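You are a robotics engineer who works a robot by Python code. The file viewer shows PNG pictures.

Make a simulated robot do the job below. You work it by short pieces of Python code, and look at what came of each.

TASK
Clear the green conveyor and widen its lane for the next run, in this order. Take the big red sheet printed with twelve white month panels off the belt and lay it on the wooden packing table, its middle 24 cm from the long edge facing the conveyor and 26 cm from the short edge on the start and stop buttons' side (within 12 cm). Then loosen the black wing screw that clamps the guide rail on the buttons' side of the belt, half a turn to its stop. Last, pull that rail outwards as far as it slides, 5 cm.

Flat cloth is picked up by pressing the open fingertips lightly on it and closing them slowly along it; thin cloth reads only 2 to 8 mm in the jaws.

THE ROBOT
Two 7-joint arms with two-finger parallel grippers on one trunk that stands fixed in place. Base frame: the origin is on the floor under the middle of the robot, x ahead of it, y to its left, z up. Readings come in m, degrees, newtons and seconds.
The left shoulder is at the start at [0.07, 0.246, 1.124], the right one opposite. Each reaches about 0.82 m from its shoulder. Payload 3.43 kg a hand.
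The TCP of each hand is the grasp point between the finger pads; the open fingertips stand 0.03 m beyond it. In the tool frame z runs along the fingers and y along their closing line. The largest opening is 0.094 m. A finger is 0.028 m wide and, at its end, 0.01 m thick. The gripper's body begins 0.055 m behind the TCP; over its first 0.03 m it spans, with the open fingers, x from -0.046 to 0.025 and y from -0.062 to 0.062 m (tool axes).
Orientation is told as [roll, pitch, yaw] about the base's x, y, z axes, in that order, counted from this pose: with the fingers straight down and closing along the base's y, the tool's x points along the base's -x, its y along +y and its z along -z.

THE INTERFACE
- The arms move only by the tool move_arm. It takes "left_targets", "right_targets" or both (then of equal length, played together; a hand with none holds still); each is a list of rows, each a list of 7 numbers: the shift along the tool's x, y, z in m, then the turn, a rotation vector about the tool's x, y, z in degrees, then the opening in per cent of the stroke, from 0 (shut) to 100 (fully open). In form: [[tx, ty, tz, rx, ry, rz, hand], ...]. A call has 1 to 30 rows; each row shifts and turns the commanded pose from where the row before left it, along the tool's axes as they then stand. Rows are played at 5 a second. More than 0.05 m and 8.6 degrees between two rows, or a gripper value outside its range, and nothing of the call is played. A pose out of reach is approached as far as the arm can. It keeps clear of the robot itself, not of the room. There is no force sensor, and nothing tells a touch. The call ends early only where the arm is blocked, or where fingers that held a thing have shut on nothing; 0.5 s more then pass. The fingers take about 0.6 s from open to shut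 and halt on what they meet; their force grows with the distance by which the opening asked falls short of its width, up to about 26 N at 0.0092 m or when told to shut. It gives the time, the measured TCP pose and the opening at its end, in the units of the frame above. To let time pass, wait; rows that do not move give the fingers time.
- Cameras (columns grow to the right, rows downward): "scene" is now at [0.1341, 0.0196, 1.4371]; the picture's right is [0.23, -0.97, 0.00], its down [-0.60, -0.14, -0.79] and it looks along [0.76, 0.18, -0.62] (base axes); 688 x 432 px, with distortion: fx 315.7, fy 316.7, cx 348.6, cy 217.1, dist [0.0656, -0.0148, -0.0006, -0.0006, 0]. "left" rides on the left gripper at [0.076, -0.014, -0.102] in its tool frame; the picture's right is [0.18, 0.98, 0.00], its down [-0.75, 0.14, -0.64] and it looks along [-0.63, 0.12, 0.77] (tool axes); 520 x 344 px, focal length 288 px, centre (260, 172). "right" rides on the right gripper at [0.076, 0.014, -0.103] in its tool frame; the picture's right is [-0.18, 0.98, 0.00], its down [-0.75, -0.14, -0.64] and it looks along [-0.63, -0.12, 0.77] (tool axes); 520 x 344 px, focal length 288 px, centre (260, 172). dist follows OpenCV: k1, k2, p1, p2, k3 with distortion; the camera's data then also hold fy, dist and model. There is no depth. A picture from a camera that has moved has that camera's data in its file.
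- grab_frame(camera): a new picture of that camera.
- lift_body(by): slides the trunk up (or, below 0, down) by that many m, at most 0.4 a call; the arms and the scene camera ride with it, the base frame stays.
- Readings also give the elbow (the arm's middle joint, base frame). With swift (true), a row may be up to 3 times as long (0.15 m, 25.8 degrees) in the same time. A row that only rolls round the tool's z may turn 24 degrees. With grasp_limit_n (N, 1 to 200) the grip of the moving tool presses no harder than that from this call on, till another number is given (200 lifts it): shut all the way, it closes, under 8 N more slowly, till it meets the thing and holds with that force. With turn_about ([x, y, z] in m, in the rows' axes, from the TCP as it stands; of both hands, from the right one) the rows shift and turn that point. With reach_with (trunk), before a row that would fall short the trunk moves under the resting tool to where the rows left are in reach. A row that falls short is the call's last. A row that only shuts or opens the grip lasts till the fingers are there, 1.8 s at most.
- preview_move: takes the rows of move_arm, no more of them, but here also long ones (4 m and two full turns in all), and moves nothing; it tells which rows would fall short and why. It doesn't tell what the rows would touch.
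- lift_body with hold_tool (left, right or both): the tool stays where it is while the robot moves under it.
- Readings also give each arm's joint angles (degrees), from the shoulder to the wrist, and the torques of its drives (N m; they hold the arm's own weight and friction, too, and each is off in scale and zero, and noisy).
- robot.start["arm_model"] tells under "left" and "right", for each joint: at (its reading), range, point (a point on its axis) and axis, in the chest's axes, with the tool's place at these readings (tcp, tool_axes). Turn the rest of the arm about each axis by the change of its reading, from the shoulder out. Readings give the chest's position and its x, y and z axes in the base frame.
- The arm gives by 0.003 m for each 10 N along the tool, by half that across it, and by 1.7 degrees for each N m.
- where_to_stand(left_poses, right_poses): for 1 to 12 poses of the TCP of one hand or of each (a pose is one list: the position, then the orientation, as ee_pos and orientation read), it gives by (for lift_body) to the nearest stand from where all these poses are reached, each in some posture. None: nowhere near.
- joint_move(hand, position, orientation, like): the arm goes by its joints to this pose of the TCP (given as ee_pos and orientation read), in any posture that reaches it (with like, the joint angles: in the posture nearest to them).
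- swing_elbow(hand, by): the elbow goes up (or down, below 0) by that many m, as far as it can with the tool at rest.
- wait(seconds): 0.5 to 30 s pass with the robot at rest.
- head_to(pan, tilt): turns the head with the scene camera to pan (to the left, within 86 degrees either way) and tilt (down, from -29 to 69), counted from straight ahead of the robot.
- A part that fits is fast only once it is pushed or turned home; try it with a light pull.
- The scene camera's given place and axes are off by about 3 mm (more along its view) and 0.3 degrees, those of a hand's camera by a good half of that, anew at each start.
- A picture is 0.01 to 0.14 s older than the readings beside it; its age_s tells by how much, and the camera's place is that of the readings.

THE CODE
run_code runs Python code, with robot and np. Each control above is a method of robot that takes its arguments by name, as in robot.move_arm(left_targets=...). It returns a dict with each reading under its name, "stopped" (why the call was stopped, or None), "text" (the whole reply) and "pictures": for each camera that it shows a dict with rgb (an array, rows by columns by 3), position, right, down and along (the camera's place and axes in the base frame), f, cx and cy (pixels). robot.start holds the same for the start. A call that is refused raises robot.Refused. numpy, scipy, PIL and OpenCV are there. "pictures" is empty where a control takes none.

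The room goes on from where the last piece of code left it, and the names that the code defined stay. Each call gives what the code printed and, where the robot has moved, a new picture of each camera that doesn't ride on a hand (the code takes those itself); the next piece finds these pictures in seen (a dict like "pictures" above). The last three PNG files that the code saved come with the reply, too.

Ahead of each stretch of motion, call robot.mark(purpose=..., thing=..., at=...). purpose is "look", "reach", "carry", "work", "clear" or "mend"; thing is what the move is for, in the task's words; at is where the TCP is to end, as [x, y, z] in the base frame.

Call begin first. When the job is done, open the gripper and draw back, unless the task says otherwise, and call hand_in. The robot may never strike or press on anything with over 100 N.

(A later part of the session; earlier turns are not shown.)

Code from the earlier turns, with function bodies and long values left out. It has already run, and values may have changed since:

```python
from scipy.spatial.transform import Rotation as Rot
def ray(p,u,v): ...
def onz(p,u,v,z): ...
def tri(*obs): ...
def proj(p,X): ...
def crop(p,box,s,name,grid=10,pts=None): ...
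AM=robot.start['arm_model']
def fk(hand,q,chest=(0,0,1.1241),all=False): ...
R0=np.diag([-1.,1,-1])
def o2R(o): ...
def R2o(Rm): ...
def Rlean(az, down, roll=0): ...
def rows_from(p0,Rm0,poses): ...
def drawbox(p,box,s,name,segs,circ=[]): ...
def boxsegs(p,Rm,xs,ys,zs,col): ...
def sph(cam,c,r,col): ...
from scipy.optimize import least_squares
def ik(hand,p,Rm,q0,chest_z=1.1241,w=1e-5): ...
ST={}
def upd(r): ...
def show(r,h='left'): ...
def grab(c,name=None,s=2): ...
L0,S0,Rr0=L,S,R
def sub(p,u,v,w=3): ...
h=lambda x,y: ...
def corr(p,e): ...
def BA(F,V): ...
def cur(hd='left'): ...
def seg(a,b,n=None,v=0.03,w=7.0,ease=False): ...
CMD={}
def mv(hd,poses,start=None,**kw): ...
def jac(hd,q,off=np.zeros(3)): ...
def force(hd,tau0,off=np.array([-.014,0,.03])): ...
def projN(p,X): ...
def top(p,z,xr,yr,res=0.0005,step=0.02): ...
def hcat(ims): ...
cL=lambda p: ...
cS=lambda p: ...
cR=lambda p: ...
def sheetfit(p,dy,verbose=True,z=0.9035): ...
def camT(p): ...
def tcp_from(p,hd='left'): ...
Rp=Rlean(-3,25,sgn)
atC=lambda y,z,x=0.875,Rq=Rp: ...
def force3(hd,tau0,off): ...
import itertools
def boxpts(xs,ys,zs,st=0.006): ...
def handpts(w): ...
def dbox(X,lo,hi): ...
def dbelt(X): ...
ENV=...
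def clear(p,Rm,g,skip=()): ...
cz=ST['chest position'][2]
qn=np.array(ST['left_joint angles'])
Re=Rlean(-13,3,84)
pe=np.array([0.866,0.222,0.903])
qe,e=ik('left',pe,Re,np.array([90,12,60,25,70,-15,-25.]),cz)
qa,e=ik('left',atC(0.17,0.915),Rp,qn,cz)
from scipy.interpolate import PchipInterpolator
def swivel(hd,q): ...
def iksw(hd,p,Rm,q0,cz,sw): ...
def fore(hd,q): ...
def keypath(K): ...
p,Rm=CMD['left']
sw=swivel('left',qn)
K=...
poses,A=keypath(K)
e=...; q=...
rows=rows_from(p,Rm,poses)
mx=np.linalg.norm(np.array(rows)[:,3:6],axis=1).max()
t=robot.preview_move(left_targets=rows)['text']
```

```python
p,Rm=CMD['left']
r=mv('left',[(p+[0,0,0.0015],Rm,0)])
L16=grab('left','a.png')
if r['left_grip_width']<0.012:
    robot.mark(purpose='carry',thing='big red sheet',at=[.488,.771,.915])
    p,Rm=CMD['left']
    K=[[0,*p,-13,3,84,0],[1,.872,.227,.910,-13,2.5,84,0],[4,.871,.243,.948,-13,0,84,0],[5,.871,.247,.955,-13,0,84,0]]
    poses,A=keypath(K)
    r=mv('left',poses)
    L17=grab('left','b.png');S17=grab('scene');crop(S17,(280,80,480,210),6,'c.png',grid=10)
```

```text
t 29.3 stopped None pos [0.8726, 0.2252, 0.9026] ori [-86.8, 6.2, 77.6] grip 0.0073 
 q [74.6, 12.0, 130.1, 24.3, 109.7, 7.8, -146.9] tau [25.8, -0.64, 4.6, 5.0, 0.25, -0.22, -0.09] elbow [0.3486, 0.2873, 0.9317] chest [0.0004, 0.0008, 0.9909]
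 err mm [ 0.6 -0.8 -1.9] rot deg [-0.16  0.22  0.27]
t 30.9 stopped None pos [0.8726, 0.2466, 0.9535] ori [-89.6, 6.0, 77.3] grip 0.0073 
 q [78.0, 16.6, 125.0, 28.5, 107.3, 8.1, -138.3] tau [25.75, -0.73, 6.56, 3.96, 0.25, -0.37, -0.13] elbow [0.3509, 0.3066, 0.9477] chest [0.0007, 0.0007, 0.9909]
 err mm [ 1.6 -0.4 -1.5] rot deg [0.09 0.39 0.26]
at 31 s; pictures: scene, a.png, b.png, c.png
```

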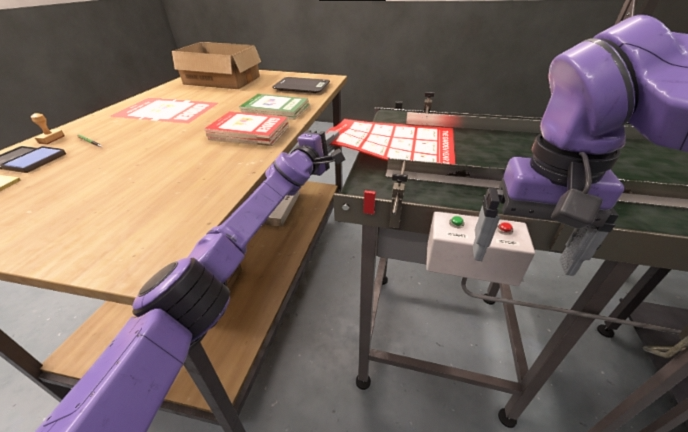

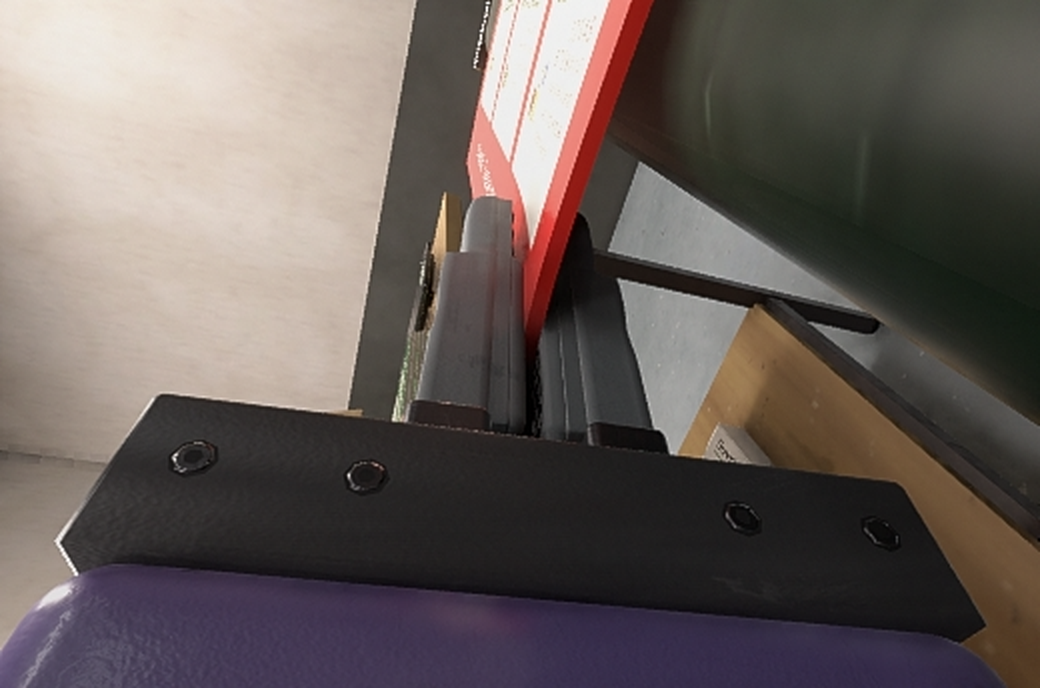

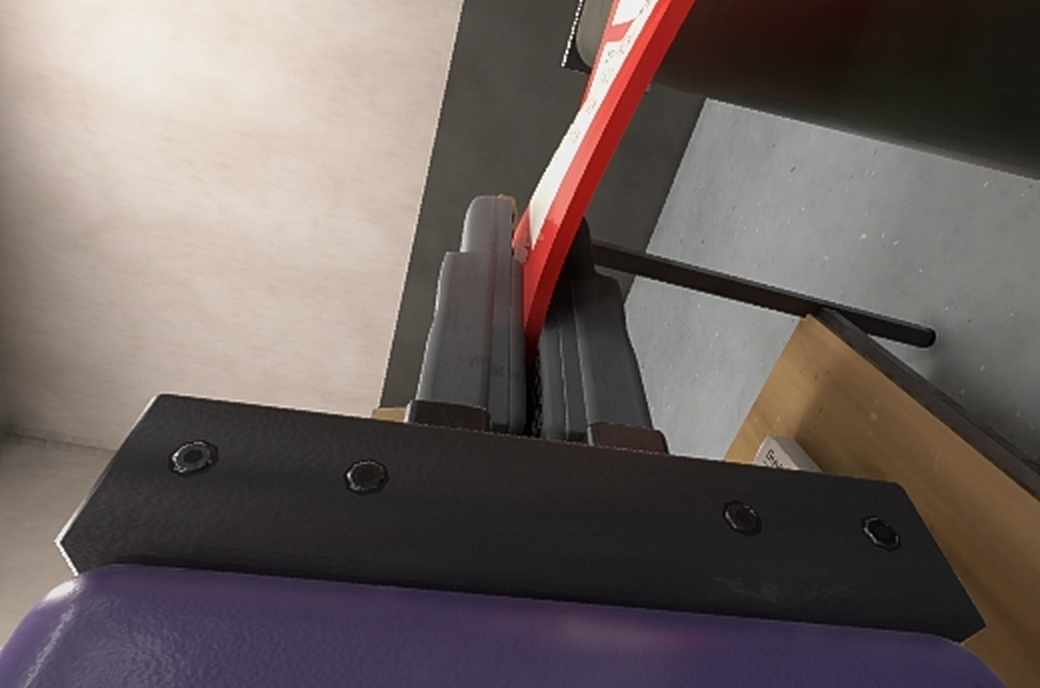

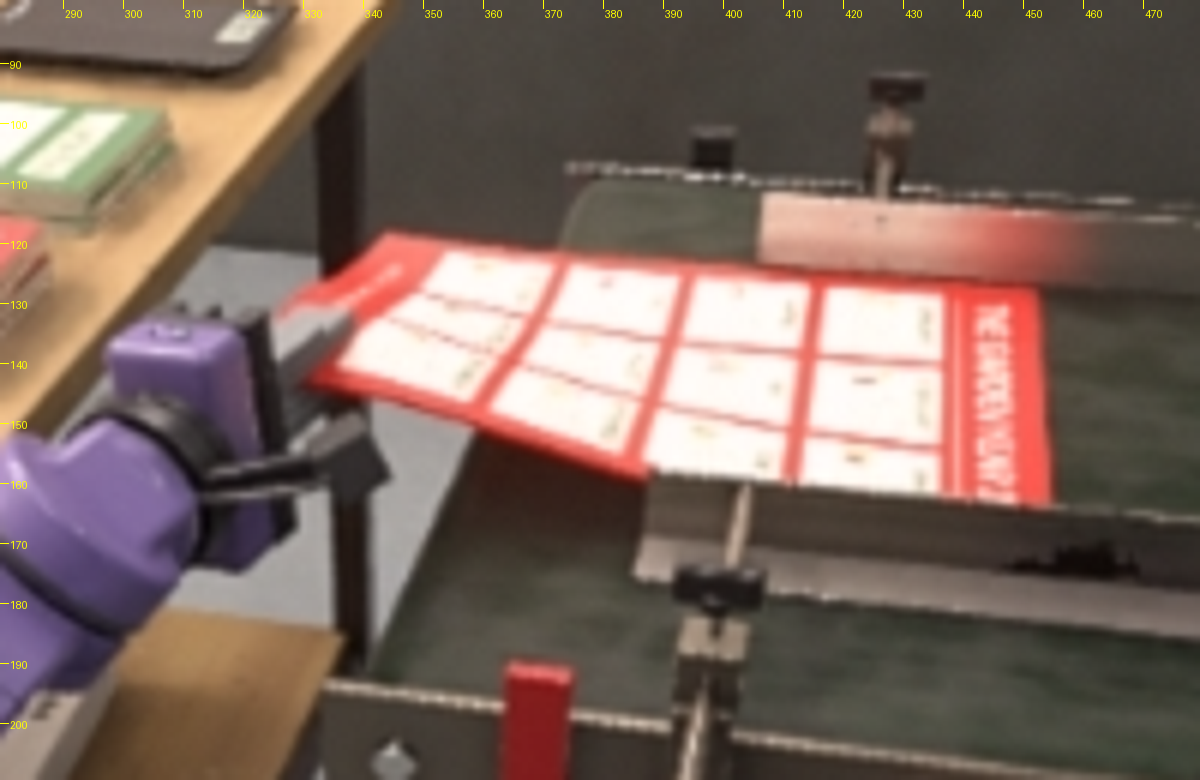

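```python
r=robot.lift_body(by=0.09);show(r);show(r,'right')
CMD['left']=(CMD['left'][0]+[0,0,0.09],CMD['left'][1])
L18=grab('left','b.png');S18=grab('scene');crop(S18,(260,80,480,230),6,'c.png',grid=10)
```

```text
t 32.7 stopped None pos [0.8739, 0.2478, 1.0415] ori [-89.6, 6.0, 77.3] grip 0.0073 
 q [78.2, 17.0, 123.3, 28.9, 108.8, 7.4, -137.9] tau [27.44, -0.98, 6.04, 4.04, 0.32, -0.2, 0.11] elbow [0.3515, 0.3047, 1.0368] chest [-0.0001, 0.0007, 1.079]
t 32.7 stopped None pos [0.4727, -0.1272, 1.1205] ori [0.2, 0.1, -0.2] grip 0.0938 
 q [147.2, 27.6, 54.4, 91.6, 103.7, 107.8, -167.2] tau [17.6, -0.09, 2.7, -4.45, -0.09, 0.07, 0.04] elbow [0.2307, -0.3593, 1.2946] chest [-0.0001, 0.0007, 1.079]
at 33 s; pictures: scene, b.png, c.png
```

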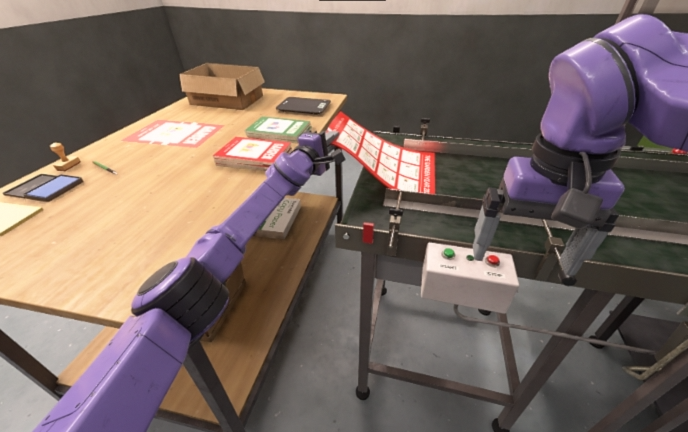

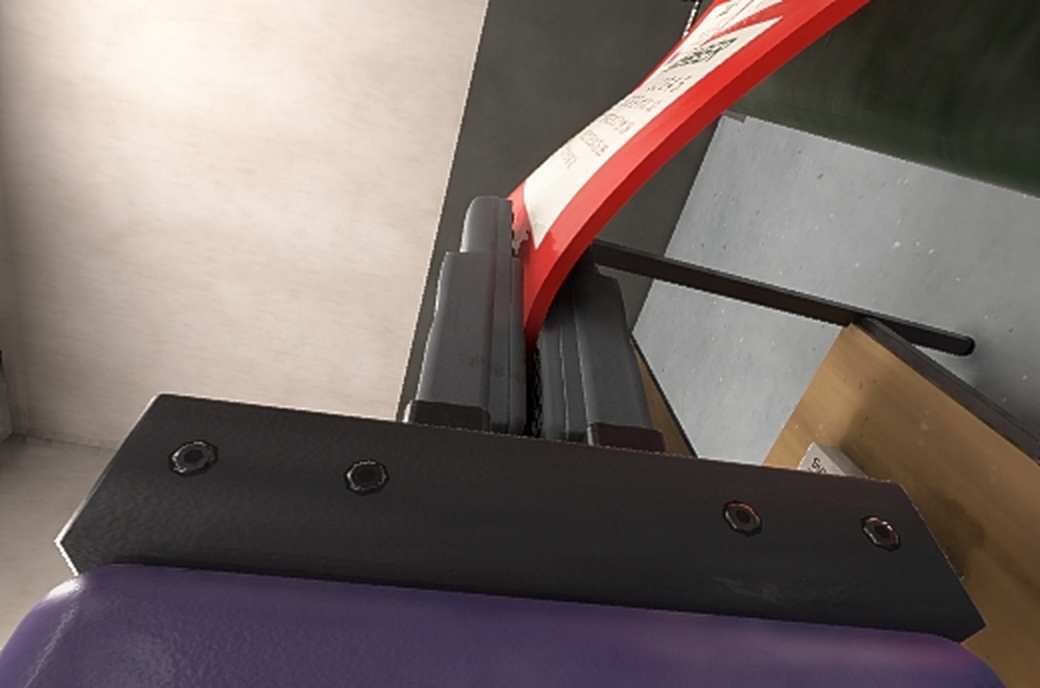

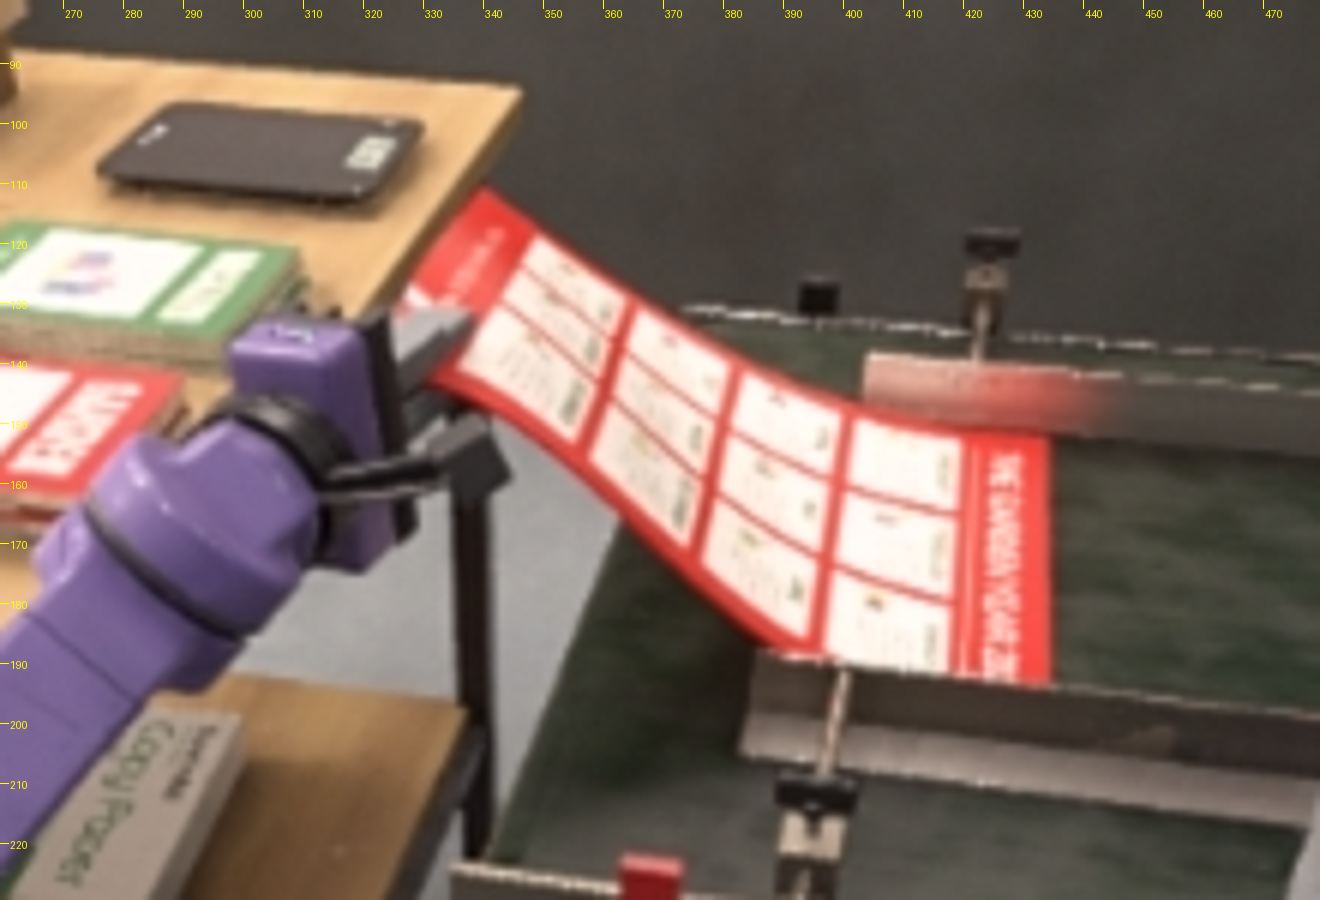

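```python
p,Rm=CMD['left'];print(p)
K=[[0,*p,-13,0,84,0],[1,.871,.259,1.046,-13,0,84,0],[5,.854,.365,1.05,-11.5,0,86,0],[8,.795,.425,1.06,-11,0,87,0],[11,.715,.465,1.07,-10,0,88,0],[12,.70,.478,1.07,-10,0,88,0]]
poses,A=keypath(K)
K2=[[0,*K[-1][1:]],[4,.62,.57,1.04,-8,3,89,0],[9,.535,.705,.975,-6,11,90,0],[13,.492,.778,.935,-5,16,90,0]]
poses2,A2=keypath(K2)
t=robot.preview_move(left_targets=rows_from(p,Rm,poses+poses2))['text'];print(t)
if 'every row' in t:
    r=mv('left',poses)
    L19=grab('left','b.png');S19=grab('scene');crop(S19,(140,90,440,290),4,'c.png',grid=20)
```

```text
[0.871 0.247 1.045]
left hand would fall short: row 16, 17, 18, 19, 20 (row 16: joint 3, 5, 7 at its end (1 is at the shoulder); short by 0.012 m and 0.0 degrees; another posture of the arm reaches the last pose; with reach_with the robot looks for a place from which the rows are in reach)
at 33 s; pictures: scene
```

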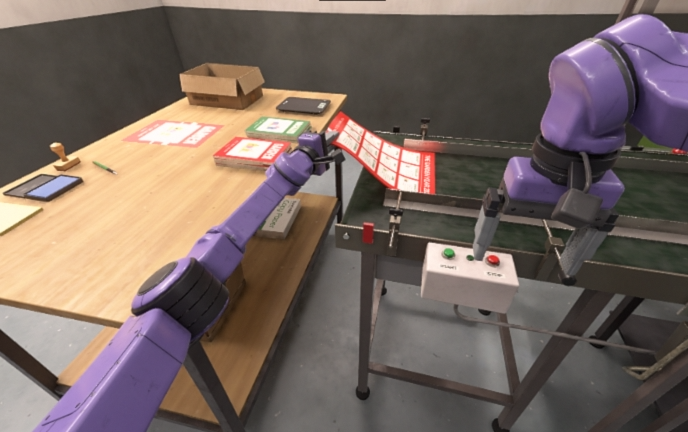

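```python
cz=ST['chest position'][2];qn=np.array(ST['left_joint angles']);print(swivel('left',qn))
def lean(Rm):
    z=Rm[:,2];az=np.degrees(np.arctan2(z[1],z[0]));dn=np.degrees(-np.arcsin(np.clip(z[2],-1,1)))
    return np.round([az,dn,Rot.from_matrix(Rlean(az,dn,0).T@Rm).as_rotvec(degrees=True)[2]],1)
for tgt,sw_ in [((0.825,0.415,1.06),80),((0.825,0.415,1.06),55)]:
    Rt=Rlean(-11,0,87)
    qt,e=iksw('left',np.array(tgt),Rt,np.array([90,35,70,30,20,-25,10.]),cz,sw_);print('target',qt.round(1),e)
    for s in np.linspace(0,1,9):
        pp,Rq=fk('left',qn+(qt-qn)*s,(0,0,cz));print(' ',pp.round(3),lean(Rq))
q=qt.copy()
for pp,Rq,g in (poses[7:]+poses2)[::2]:
    q,e=iksw('left',pp,Rq,q,cz,55);print(pp.round(3),q.round(0),round(e,4))
# rows-only variants
for rl,dn in [(75,5),(70,8),(65,10)]:
    K=[[0,*p,-13,0,84,0],[1,.871,.259,1.046,-13,0,84,0],[5,.854,.365,1.05,-11.5,0,84,0],[8,.795,.425,1.06,-11,dn/2,80,0],[12,.70,.478,1.07,-10,dn,rl,0],[16,.62,.57,1.04,-8,dn+3,rl,0],[21,.535,.705,.975,-6,15,rl,0],[25,.492,.778,.925,-5,20,rl+5,0]]
    print(rl,dn,robot.preview_move(left_targets=rows_from(p,Rm,keypath(K)[0]))['text'])
```

```text
121.56201091157784
target [ 92.8  41.7  78.2  41.5  35.  -14.8 -16.3] 9.298028140393698e-06
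  [0.872 0.247 1.042] [-12.6   0.2  84.1]
  [0.871 0.274 1.055] [-9.6 -0.5 85.3]
  [0.869 0.299 1.067] [-7.4 -1.9 86.3]
  [0.865 0.321 1.077] [-6.1 -3.5 87.2]
  [0.86  0.341 1.085] [-5.9 -4.9 87.8]
  [0.853 0.36  1.088] [-6.5 -5.5 88.2]
  [0.846 0.378 1.085] [-7.9 -5.  88.4]
  [0.836 0.396 1.076] [-9.5 -3.2 88. ]
  [0.825 0.415 1.06 ] [-11.   0.  87.]
target [103.6  37.4  48.2  41.5  78.1 -22.3 -32.6] 1.8292661292475664e-05
  [0.872 0.247 1.042] [-12.6   0.2  84.1]
  [0.872 0.26  1.06 ] [-10.5  -0.8  85.8]
  [0.871 0.275 1.074] [-9.  -2.3 87.2]
  [0.868 0.291 1.085] [-8.2 -3.8 88.4]
  [0.863 0.309 1.09 ] [-8.1 -4.9 89.2]
  [0.858 0.33  1.091] [-8.6 -5.3 89.6]
  [0.85  0.354 1.086] [-9.4 -4.7 89.5]
  [0.839 0.382 1.076] [-10.3  -3.   88.7]
  [0.825 0.415 1.06 ] [-11.   0.  87.]
[0.795 0.425 1.06 ] [111.  45.  43.  55.  92. -23. -48.] 0.0
[0.739 0.452 1.068] [126.  54.  30.  73. 103. -24. -60.] 0.0
[0.7   0.478 1.07 ] [138.  59.  19.  80. 101. -26. -59.] 0.0
[0.659 0.522 1.057] [151.  64.   5.  84.  93. -29. -52.] 0.0
[0.62 0.57 1.04] [162.  67. -10.  84.  82. -31. -42.] 0.0
[0.583 0.625 1.016] [170.  70. -21.  79.  71. -37. -30.] 0.0002
[0.549 0.681 0.987] [170.  72. -26.  70.  62. -44. -18.] 0.0004
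[0.522 0.726 0.964] [170.  78. -25.  60.  49. -49.  -7.] 0.0001
[0.501 0.763 0.944] [150.  82.  -5.  48.  43. -57.   1.] 0.0
75 5 left hand would fall short: row 25 (row 25: joint 1, 7 at its end (1 is at the shoulder); short by 0.02 m and 2.0 degrees; another posture of the arm reaches the last pose; with reach_with the robot looks for a place from which the rows are in reach)
70 8 left hand would fall short: row 25 (row 25: joint 1, 7 at its end (1 is at the shoulder); short by 0.012 m and 1.0 degrees; another posture of the arm reaches the last pose; with reach_with the robot looks for a place from which the rows are in reach)
65 10 left hand would fall short: row 24, 25 (row 24: joint 5, 7 at its end (1 is at the shoulder); short by 0.003 m and 0.0 degrees; another posture of the arm reaches the last pose; with reach_with the robot looks for a place from which the rows are in reach)
at 33 s; pictures: scene
```

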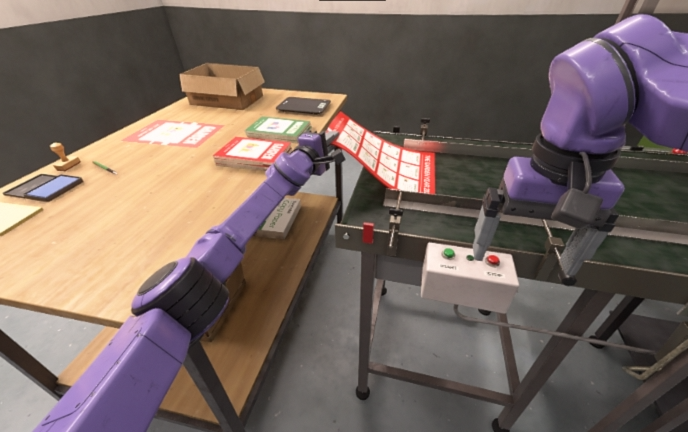

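```python
Rt=Rlean(-11,0,87);tgt=np.array([0.83,0.41,1.055])
qt,e=iksw('left',tgt,Rt,np.array([100,35,50,40,75,-22,-30.]),cz,55);print(qt.round(1))
r=robot.joint_move(hand='left',position=tgt.tolist(),orientation=R2o(Rt).tolist(),like=qt.round(1).tolist());show(r);CMD['left']=(tgt,Rt)
L19=grab('left','b.png');S19=grab('scene');crop(S19,(180,80,440,240),5,'c.png',grid=20)
```

```text
[102.   35.9  49.   39.1  77.5 -22.5 -31.7]
t 36.4 stopped None pos [0.8294, 0.4107, 1.0548] ori [-89.8, 3.2, 79.0] grip 0.0073 
 q [101.0, 36.9, 52.8, 39.5, 72.6, -21.2, -30.6] tau [23.25, -2.68, 8.4, -6.29, 0.54, -0.33, -0.14] elbow [0.3172, 0.3985, 1.1102] chest [-0.0005, 0.0005, 1.0788]
at 37 s; pictures: scene, b.png, c.png
```

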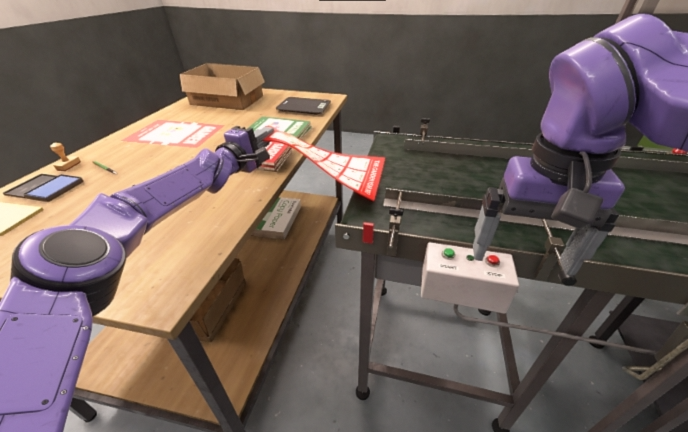

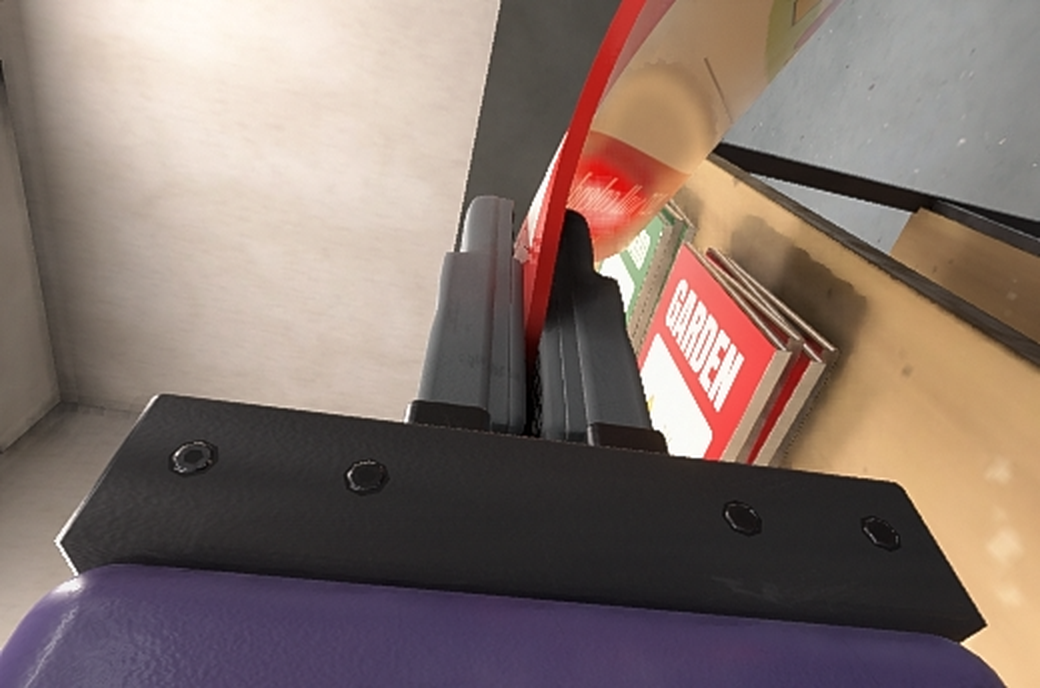

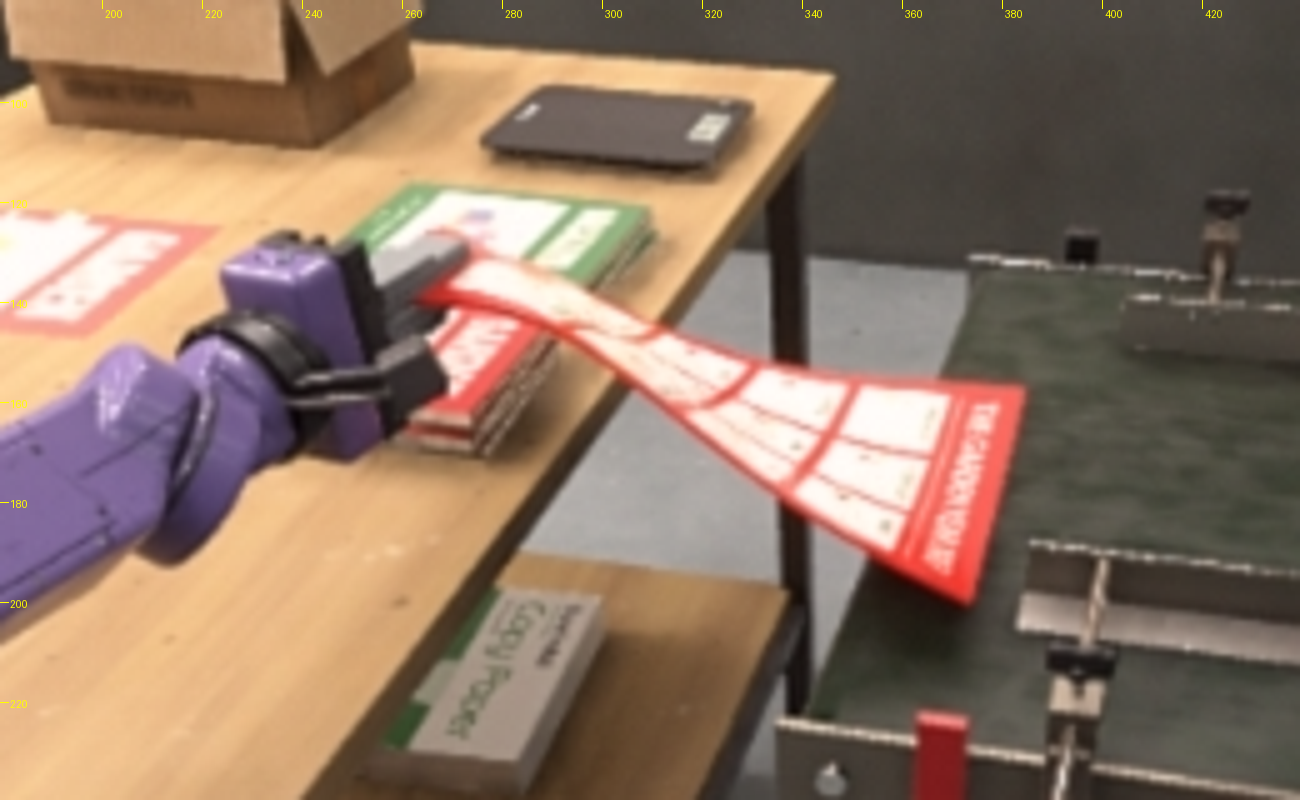

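```python
p,Rm=CMD['left']
K=[[0,*p,-11,0,87,0],[1,.82,.414,1.056,-11,0,87,0],[5,.725,.445,1.065,-10,-1,87,0],[8,.672,.505,1.06,-9,0,87,0],[12,.612,.605,1.03,-7.5,4,88,0],[15,.566,.675,0.995,-6,8,89,0],[17,.548,.703,0.98,-5.5,10,89,0]]
poses,A=keypath(K)
K2=[[0,*K[-1][1:]],[6,.492,.778,.925,-5,18,90,0]]
poses2,A2=keypath(K2)
t=robot.preview_move(left_targets=rows_from(p,Rm,poses+poses2))['text'];print(t)
if 'every row' in t:
    r=mv('left',poses)
    L20=grab('left','b.png');S20=grab('scene');crop(S20,(0,120,330,360),4,'c.png',grid=20)
```

```text
every row is in reach
t 40.8 stopped None pos [0.5466, 0.7033, 0.9784] ori [-80.2, 1.0, 84.6] grip 0.0073 
 q [146.9, 95.6, 27.7, 64.0, 1.2, -39.4, 13.2] tau [8.28, -15.39, 12.38, -0.46, 0.69, 0.33, -0.07] elbow [0.0832, 0.5359, 1.0545] chest [0.0012, 0.0012, 1.0787]
 err mm [-1.4  0.3 -1.6] rot deg [-0.03 -0.2  -0.07]
at 41 s; pictures: scene, b.png, c.png
```

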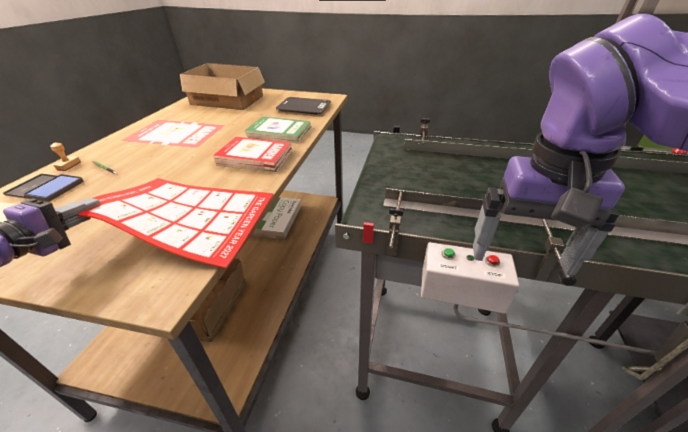

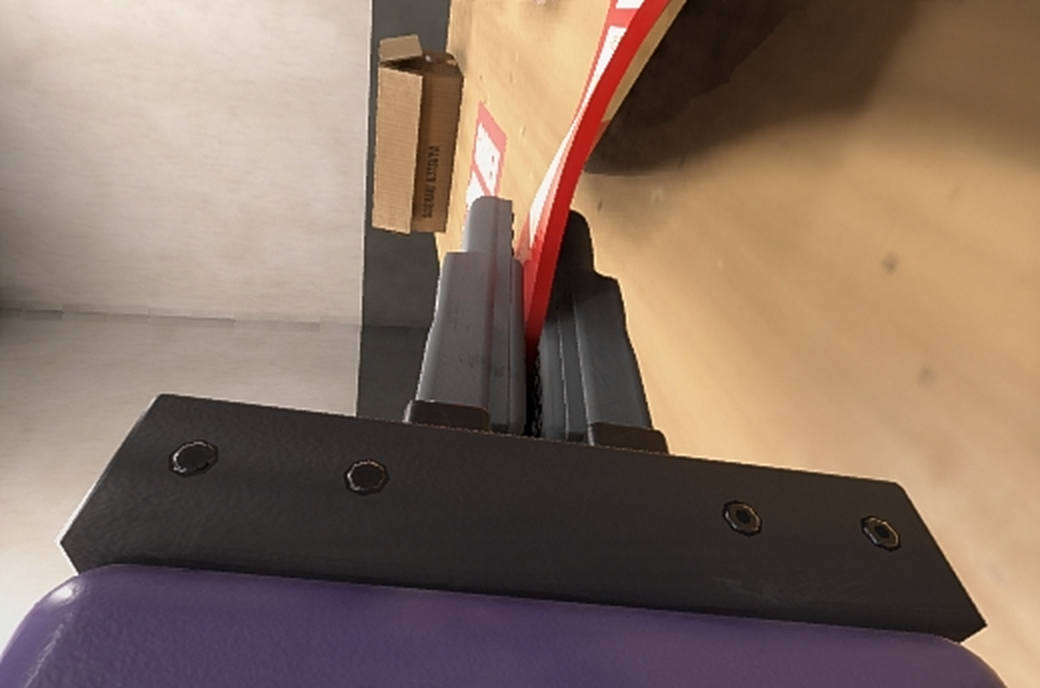

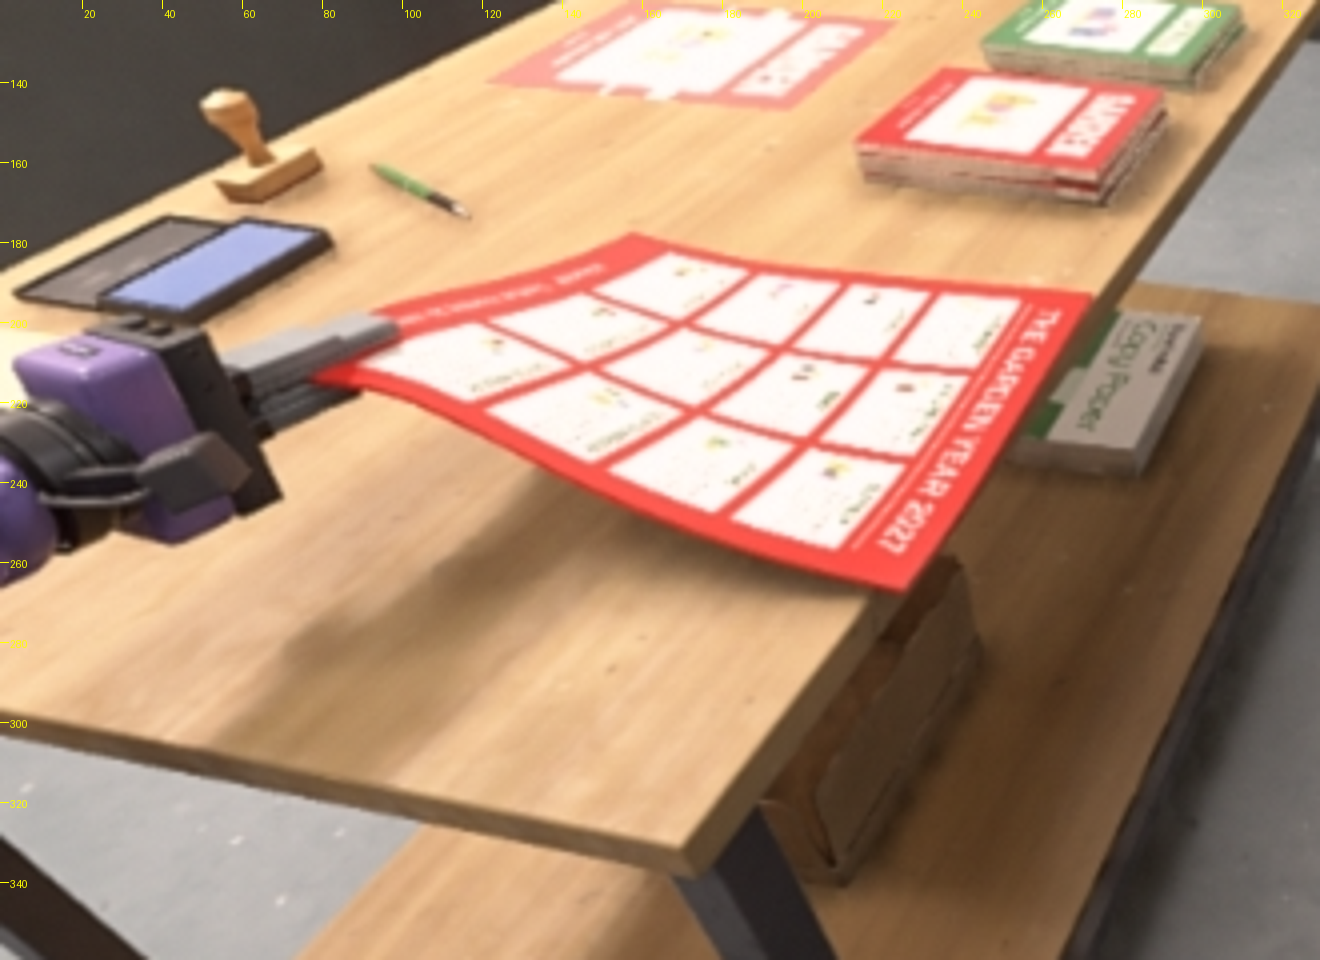

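```python
c=cS(S20)
for z in [0.878,0.884,0.89]:
    fr,nr,fl=[onz(c,u,v,z) for u,v in [(272.5,192.7),(225.7,267),(157.5,177.3)]]
    tc=onz(c,170,331,z-0.003);te=onz(c,0,296.5,z-0.003);tf=onz(c,346.5,94,z-0.003)
    d=(fr-nr)/np.linalg.norm(fr-nr);n=np.array([-d[1],d[0],0])
    print(z,fr.round(3),nr.round(3),fl.round(3),np.linalg.norm(fr-nr).round(4),np.linalg.norm(fr-fl).round(4),'psi',np.degrees(np.arctan2(d[1],d[0])).round(1),'centre',((fr+nr)/2+n*.175).round(3),'grip flat',(nr+d*.022+n*.329).round(3),'table',tc.round(3),te.round(3),tf.round(3))
p,Rm=CMD['left']
for end in [(.502,.786,-6),(.498,.783,-5),(.505,.79,-7)]:
    K=[[0,*p,-5.5,10,89,0],[1,.543,.711,.976,-5.5,11,89,0],[5,end[0]+.004,end[1]-.007,.932,end[2],17,90,0],[6,end[0],end[1],.926,end[2],18,90,0]]
    print(end,robot.preview_move(left_targets=rows_from(p,Rm,keypath(K)[0]))['text'])
```

```text
0.878 [0.835 0.416 0.878] [0.542 0.395 0.878] [0.834 0.792 0.878] 0.2947 0.3758 psi 4.1 centre [0.676 0.58  0.878] grip flat [0.54  0.725 0.878] table [0.383 0.412 0.875] [0.382 0.778 0.875] [1.77  0.419 0.875]
0.884 [0.827 0.412 0.884] [0.537 0.391 0.884] [0.826 0.783 0.884] 0.2913 0.3715 psi 4.1 centre [0.669 0.576 0.884] grip flat [0.535 0.721 0.884] table [0.38  0.407 0.881] [0.38  0.769 0.881] [1.751 0.414 0.881]
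0.89 [0.819 0.407 0.89 ] [0.532 0.386 0.89 ] [0.818 0.774 0.89 ] 0.2878 0.3671 psi 4.1 centre [0.663 0.571 0.89 ] grip flat [0.53  0.716 0.89 ] table [0.377 0.403 0.887] [0.377 0.761 0.887] [1.733 0.409 0.887]
(0.502, 0.786, -6) every row is in reach
(0.498, 0.783, -5) every row is in reach
(0.505, 0.79, -7) every row is in reach
at 41 s; pictures: scene
```

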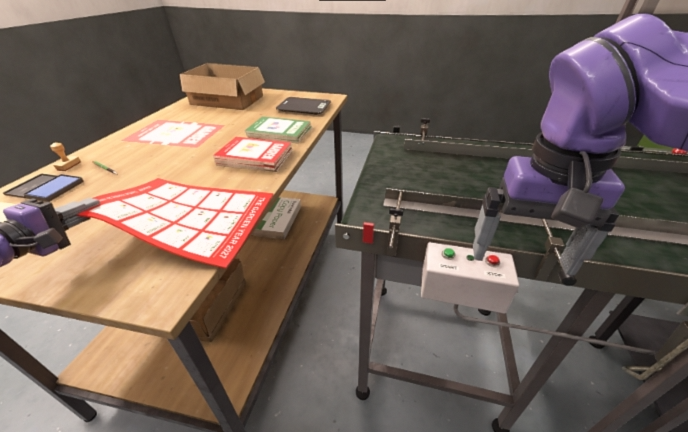

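```python
end=(.505,.788,-6)
robot.mark(purpose='carry',thing='big red sheet',at=[end[0],end[1],.924])
K=[[0,*p,-5.5,10,89,0],[1,.543,.711,.976,-5.5,11,89,0],[5,end[0]+.004,end[1]-.007,.930,end[2],17,90,0],[6,end[0],end[1],.924,end[2],18,90,0]]
r=mv('left',keypath(K)[0])
L21=grab('left','b.png');S21=grab('scene');top(cS(S21),0.88,(0.34,1.0),(0.36,1.0),0.0007,0.05).save('c.png')
```

```text
t 43.1 stopped None pos [0.5047, 0.7881, 0.9228] ori [-71.8, 0.0, 84.0] grip 0.0073 
 q [95.8, 72.3, 27.2, 23.8, 64.3, -72.4, 8.8] tau [9.67, -3.63, 4.56, -8.36, 0.93, 0.21, -0.02] elbow [0.1728, 0.5165, 1.0623] chest [0.0012, 0.0013, 1.0787]
 err mm [-0.3  0.1 -1.2] rot deg [ 0.02  0.2  -0.  ]
at 43 s; pictures: scene, b.png, c.png
```

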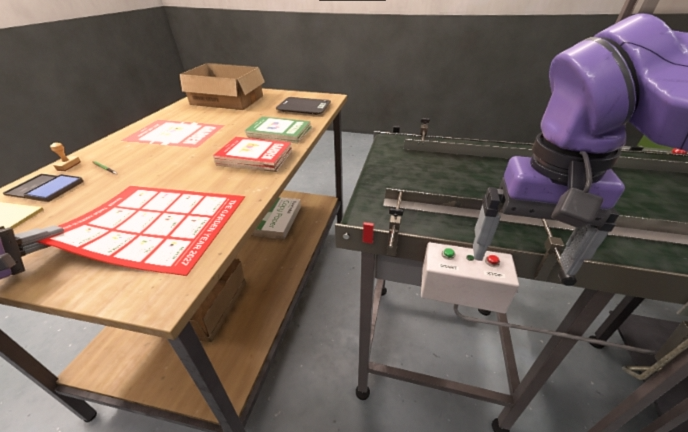

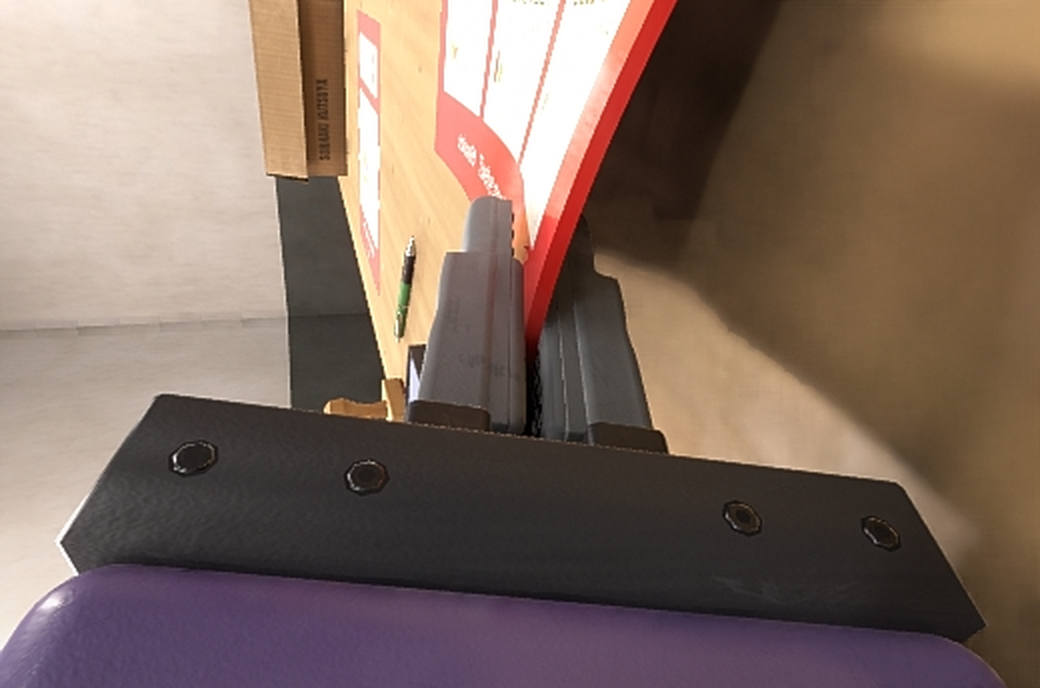

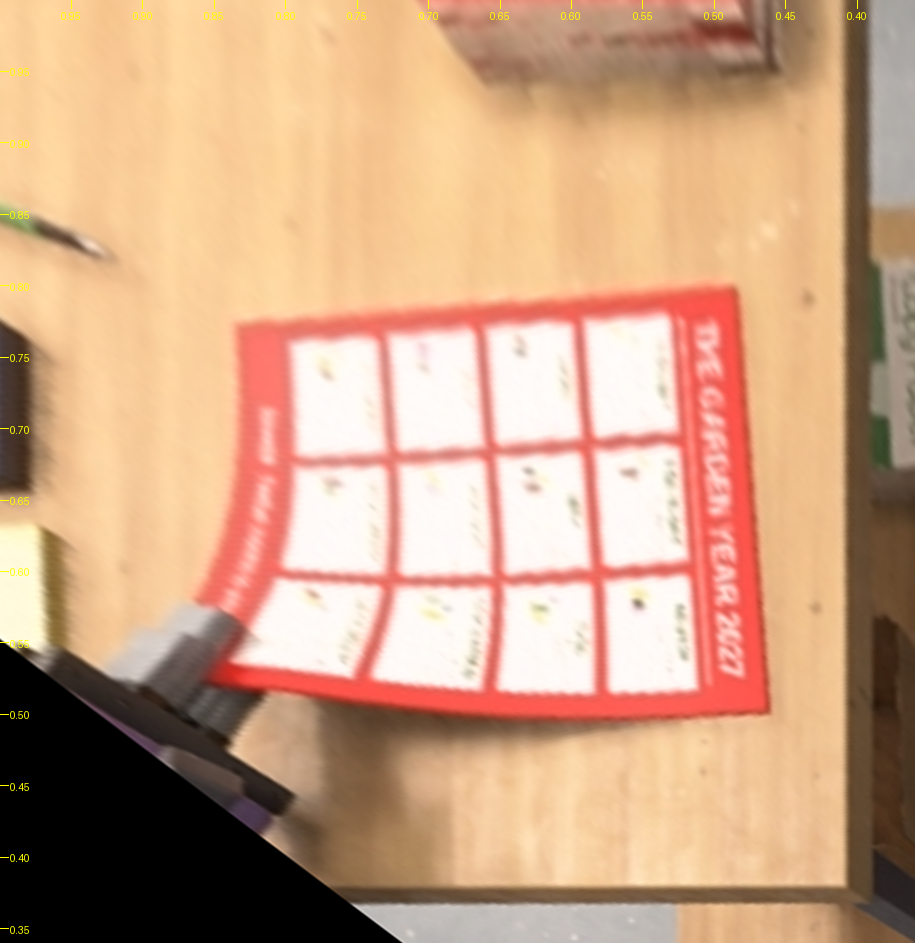

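```python
p,Rm=CMD['left']
K=[[0,*p,-6,18,90,26],[1,*p,-6,18,90,26],[2,.498,.789,.9235,-6,18,90,26],[5,.447,.794,.926,-6,19,90,26],[6,.432,.792,.934,-5.5,21,90,28],[8,.422,.770,.975,-3,29,92,32],[9,.424,.755,.995,-2,33,93,32]]
poses,A=keypath(K)
t=robot.preview_move(left_targets=rows_from(p,Rm,poses))['text'];print(t)
if 'every row' in t:
    robot.mark(purpose='clear',thing='big red sheet',at=[.424,.755,.995])
    r=mv('left',poses)
    S22=grab('scene');top(cS(S22),0.88,(0.34,1.0),(0.36,1.0),0.0007,0.05).save('c.png')
    crop(S22,(370,190,430,255),14,'a.png',grid=5)
```

```text
every row is in reach
t 46.0 stopped None pos [0.425, 0.7557, 0.9942] ori [-57.0, -2.5, 86.4] grip 0.0306 
 q [118.4, 106.7, 76.7, 68.1, -43.8, -67.9, 56.2] tau [3.23, -10.4, 11.58, 1.52, 0.55, 0.59, -0.02] elbow [0.0213, 0.5328, 1.0497] chest [0.0009, 0.0013, 1.0787]
 err mm [ 1.   0.7 -0.8] rot deg [-0.02 -0.03  0.03]
at 46 s; pictures: scene, c.png, a.png
```

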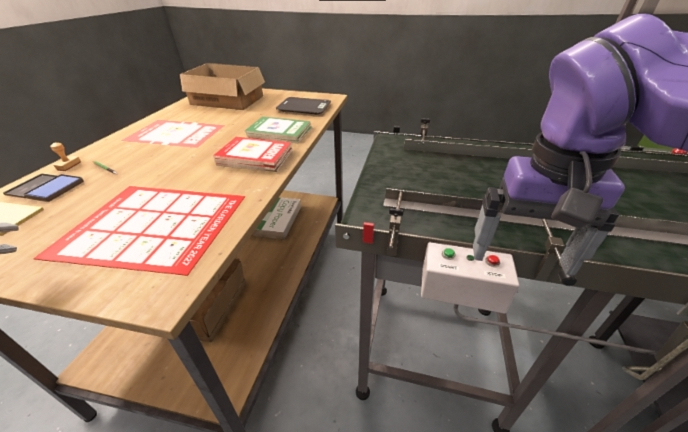

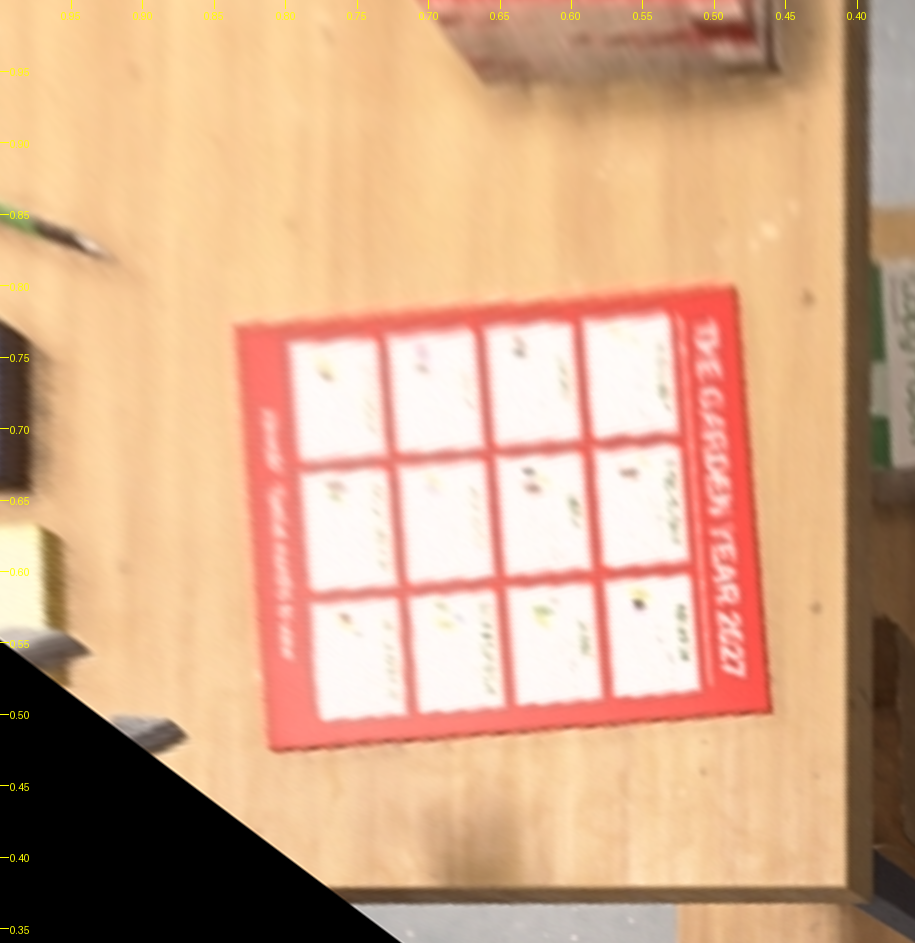

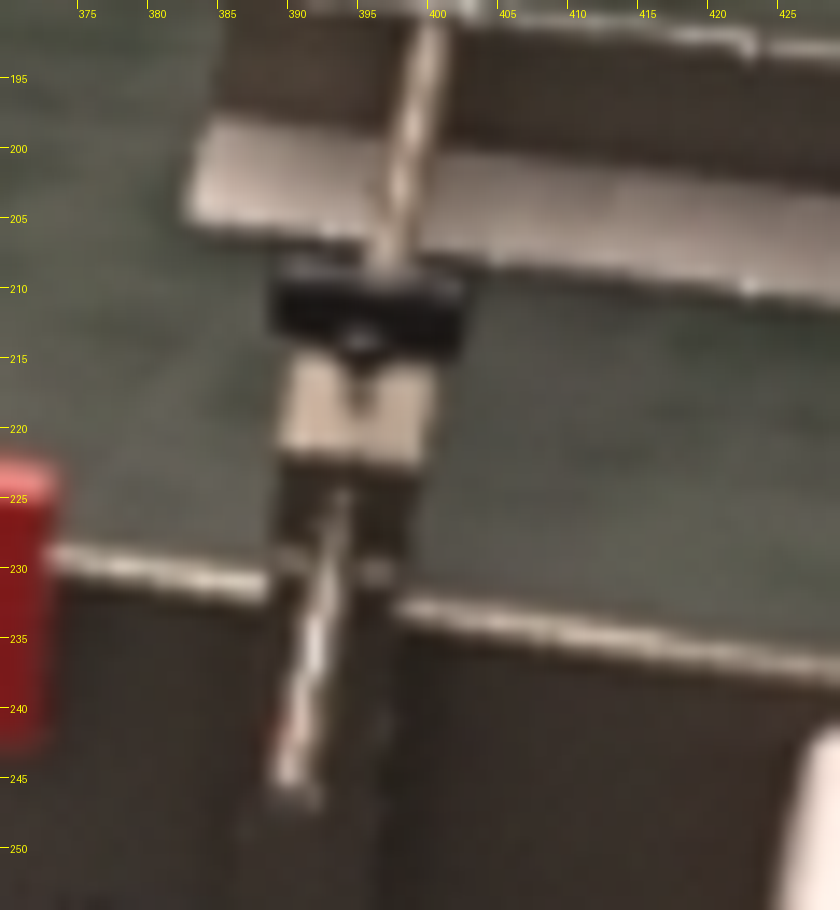

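```python
c=cS(S22)
def onx(p,u,v,x):
    o,d=ray(p,u,v);return o+d*(x-o[0])/d[0]
for x in [0.705,0.71,0.715]:
    print(x,'top',onx(c,396.2,209,x).round(4),'stem base',onx(c,395.2,218.5,x).round(4),'blk front',onx(c,394.4,222.3,x-.012).round(4),'rod at blk',onx(c,393.7,226.3,x-.012).round(4))
cz=ST['chest position'][2];qn=np.array(ST['left_joint angles'])
W=np.array([0.711,0.0495,0.963])
def Rwing(ang,ln=16,az=-17):
    # ang: azimuth of the tool's +x (camera side) before the lean
    a=np.radians(az);ax=np.array([np.sin(a),-np.cos(a),0])
    return Rot.from_rotvec(ax*np.radians(ln)).as_matrix()@Rot.from_euler('z',ang-180,degrees=True).as_matrix()@R0
Rw=Rwing(90);print(Rw.round(3),lean(Rw))
hov=W-Rw@[0,0,0.07]
for sw_ in [20,40,55]:
    qt,e=iksw('left',hov,Rw,np.array([115,-10,20,35,0,-80,-43.]),cz,sw_);print(sw_,hov.round(3),qt.round(1),e)
qt,e=iksw('left',hov,Rw,np.array([115,-10,20,35,0,-80,-43.]),cz,40)
for s in np.linspace(0,1,11):
    pp,Rq,pts=fk('left',qn+(qt-qn)*s,(0,0,cz),all=True);print(' ',pp.round(3),lean(Rq),pts[3].round(2),clear(pp,Rq,32,skip=('sheet',))[0])
q=qt
for ang in range(90,291,40):
    Rq=Rwing(ang);q,e=iksw('left',W-Rq@[0,0,.02],Rq,q,cz,40);print(ang,q.round(0),round(e,4))
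```

```text
0.705 top [0.705  0.0483 0.975 ] stem base [0.705  0.0482 0.9482] blk front [0.693  0.0484 0.9466] rod at blk [0.693  0.049  0.9349]
0.71 top [0.71   0.0485 0.9714] stem base [0.71   0.0484 0.9443] blk front [0.698  0.0487 0.9426] rod at blk [0.698  0.0493 0.9307]
0.715 top [0.715  0.0488 0.9677] stem base [0.715  0.0486 0.9404] blk front [0.703  0.0489 0.9386] rod at blk [0.703  0.0495 0.9266]
[[ 0.011  0.965  0.264]
 [ 0.997  0.011 -0.081]
 [-0.081  0.264 -0.961]] [ -17.   74. -107.]
20 [0.693 0.055 1.03 ] [120.2  -8.6  27.6  34.3   3.6 -85.1 -42.6] 3.947600852169948e-07
40 [0.693 0.055 1.03 ] [116.4  -3.6  46.1  34.3 -15.6 -88.7 -36.3] 8.818944895853726e-07
55 [0.693 0.055 1.03 ] [112.6  -0.8  60.2  34.3 -29.1 -92.8 -31.9] 1.6321788590778043e-06
  [0.423 0.756 0.994] [-2. 33. 93.] [0.02 0.53 1.05] (0.0713, 'f+', 'table')
  [0.492 0.709 1.009] [ -9.2  36.4 104.4] [0.07 0.54 1.07] (0.0841, 'f+', 'table')
  [0.552 0.654 1.022] [-15.9  40.4 116.2] [0.12 0.53 1.1 ] (0.0956, 'f+', 'table')
  [0.604 0.591 1.032] [-21.7  44.8 128.3] [0.17 0.52 1.12] (0.1057, 'f+', 'table')
  [0.646 0.523 1.039] [-26.7  49.5 140.9] [0.21 0.49 1.14] (0.1143, 'f+', 'table')
  [0.679 0.45  1.044] [-30.7  54.3 154.3] [0.25 0.46 1.16] (0.1213, 'f+', 'table')
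  [0.702 0.374 1.047] [-33.3  59.1 168.8] [0.29 0.42 1.17] (0.1267, 'f+', 'table')
  [0.715 0.296 1.047] [ -34.1   63.8 -175. ] [0.31 0.37 1.18] (0.1359, 'f-', 'frame')
  [0.718 0.216 1.044] [ -32.2   68.1 -156.2] [0.33 0.32 1.19] (0.1033, 'f-', 'frame')
  [0.711 0.135 1.038] [ -26.7   71.6 -133.8] [0.34 0.26 1.19] (0.0571, 'f-', 'wing')
  [0.693 0.055 1.03 ] [ -17.   74. -107.] [0.34 0.21 1.19] (0.0278, 'f-', 'wing')
90 [110.  -6.  45.  29. -17. -85. -39.] 0.0
130 [110.  -6.  45.  29. -17. -85.   1.] 0.0
170 [110.  -6.  45.  29. -17. -85.  41.] 0.0
210 [110.  -6.  45.  29. -17. -85.  81.] 0.0
250 [110.  -6.  45.  29. -17. -85. 121.] 0.0
290 [110.  -6.  45.  29. -17. -85. 161.] 0.0
at 46 s; pictures: none, as the robot has not moved
```

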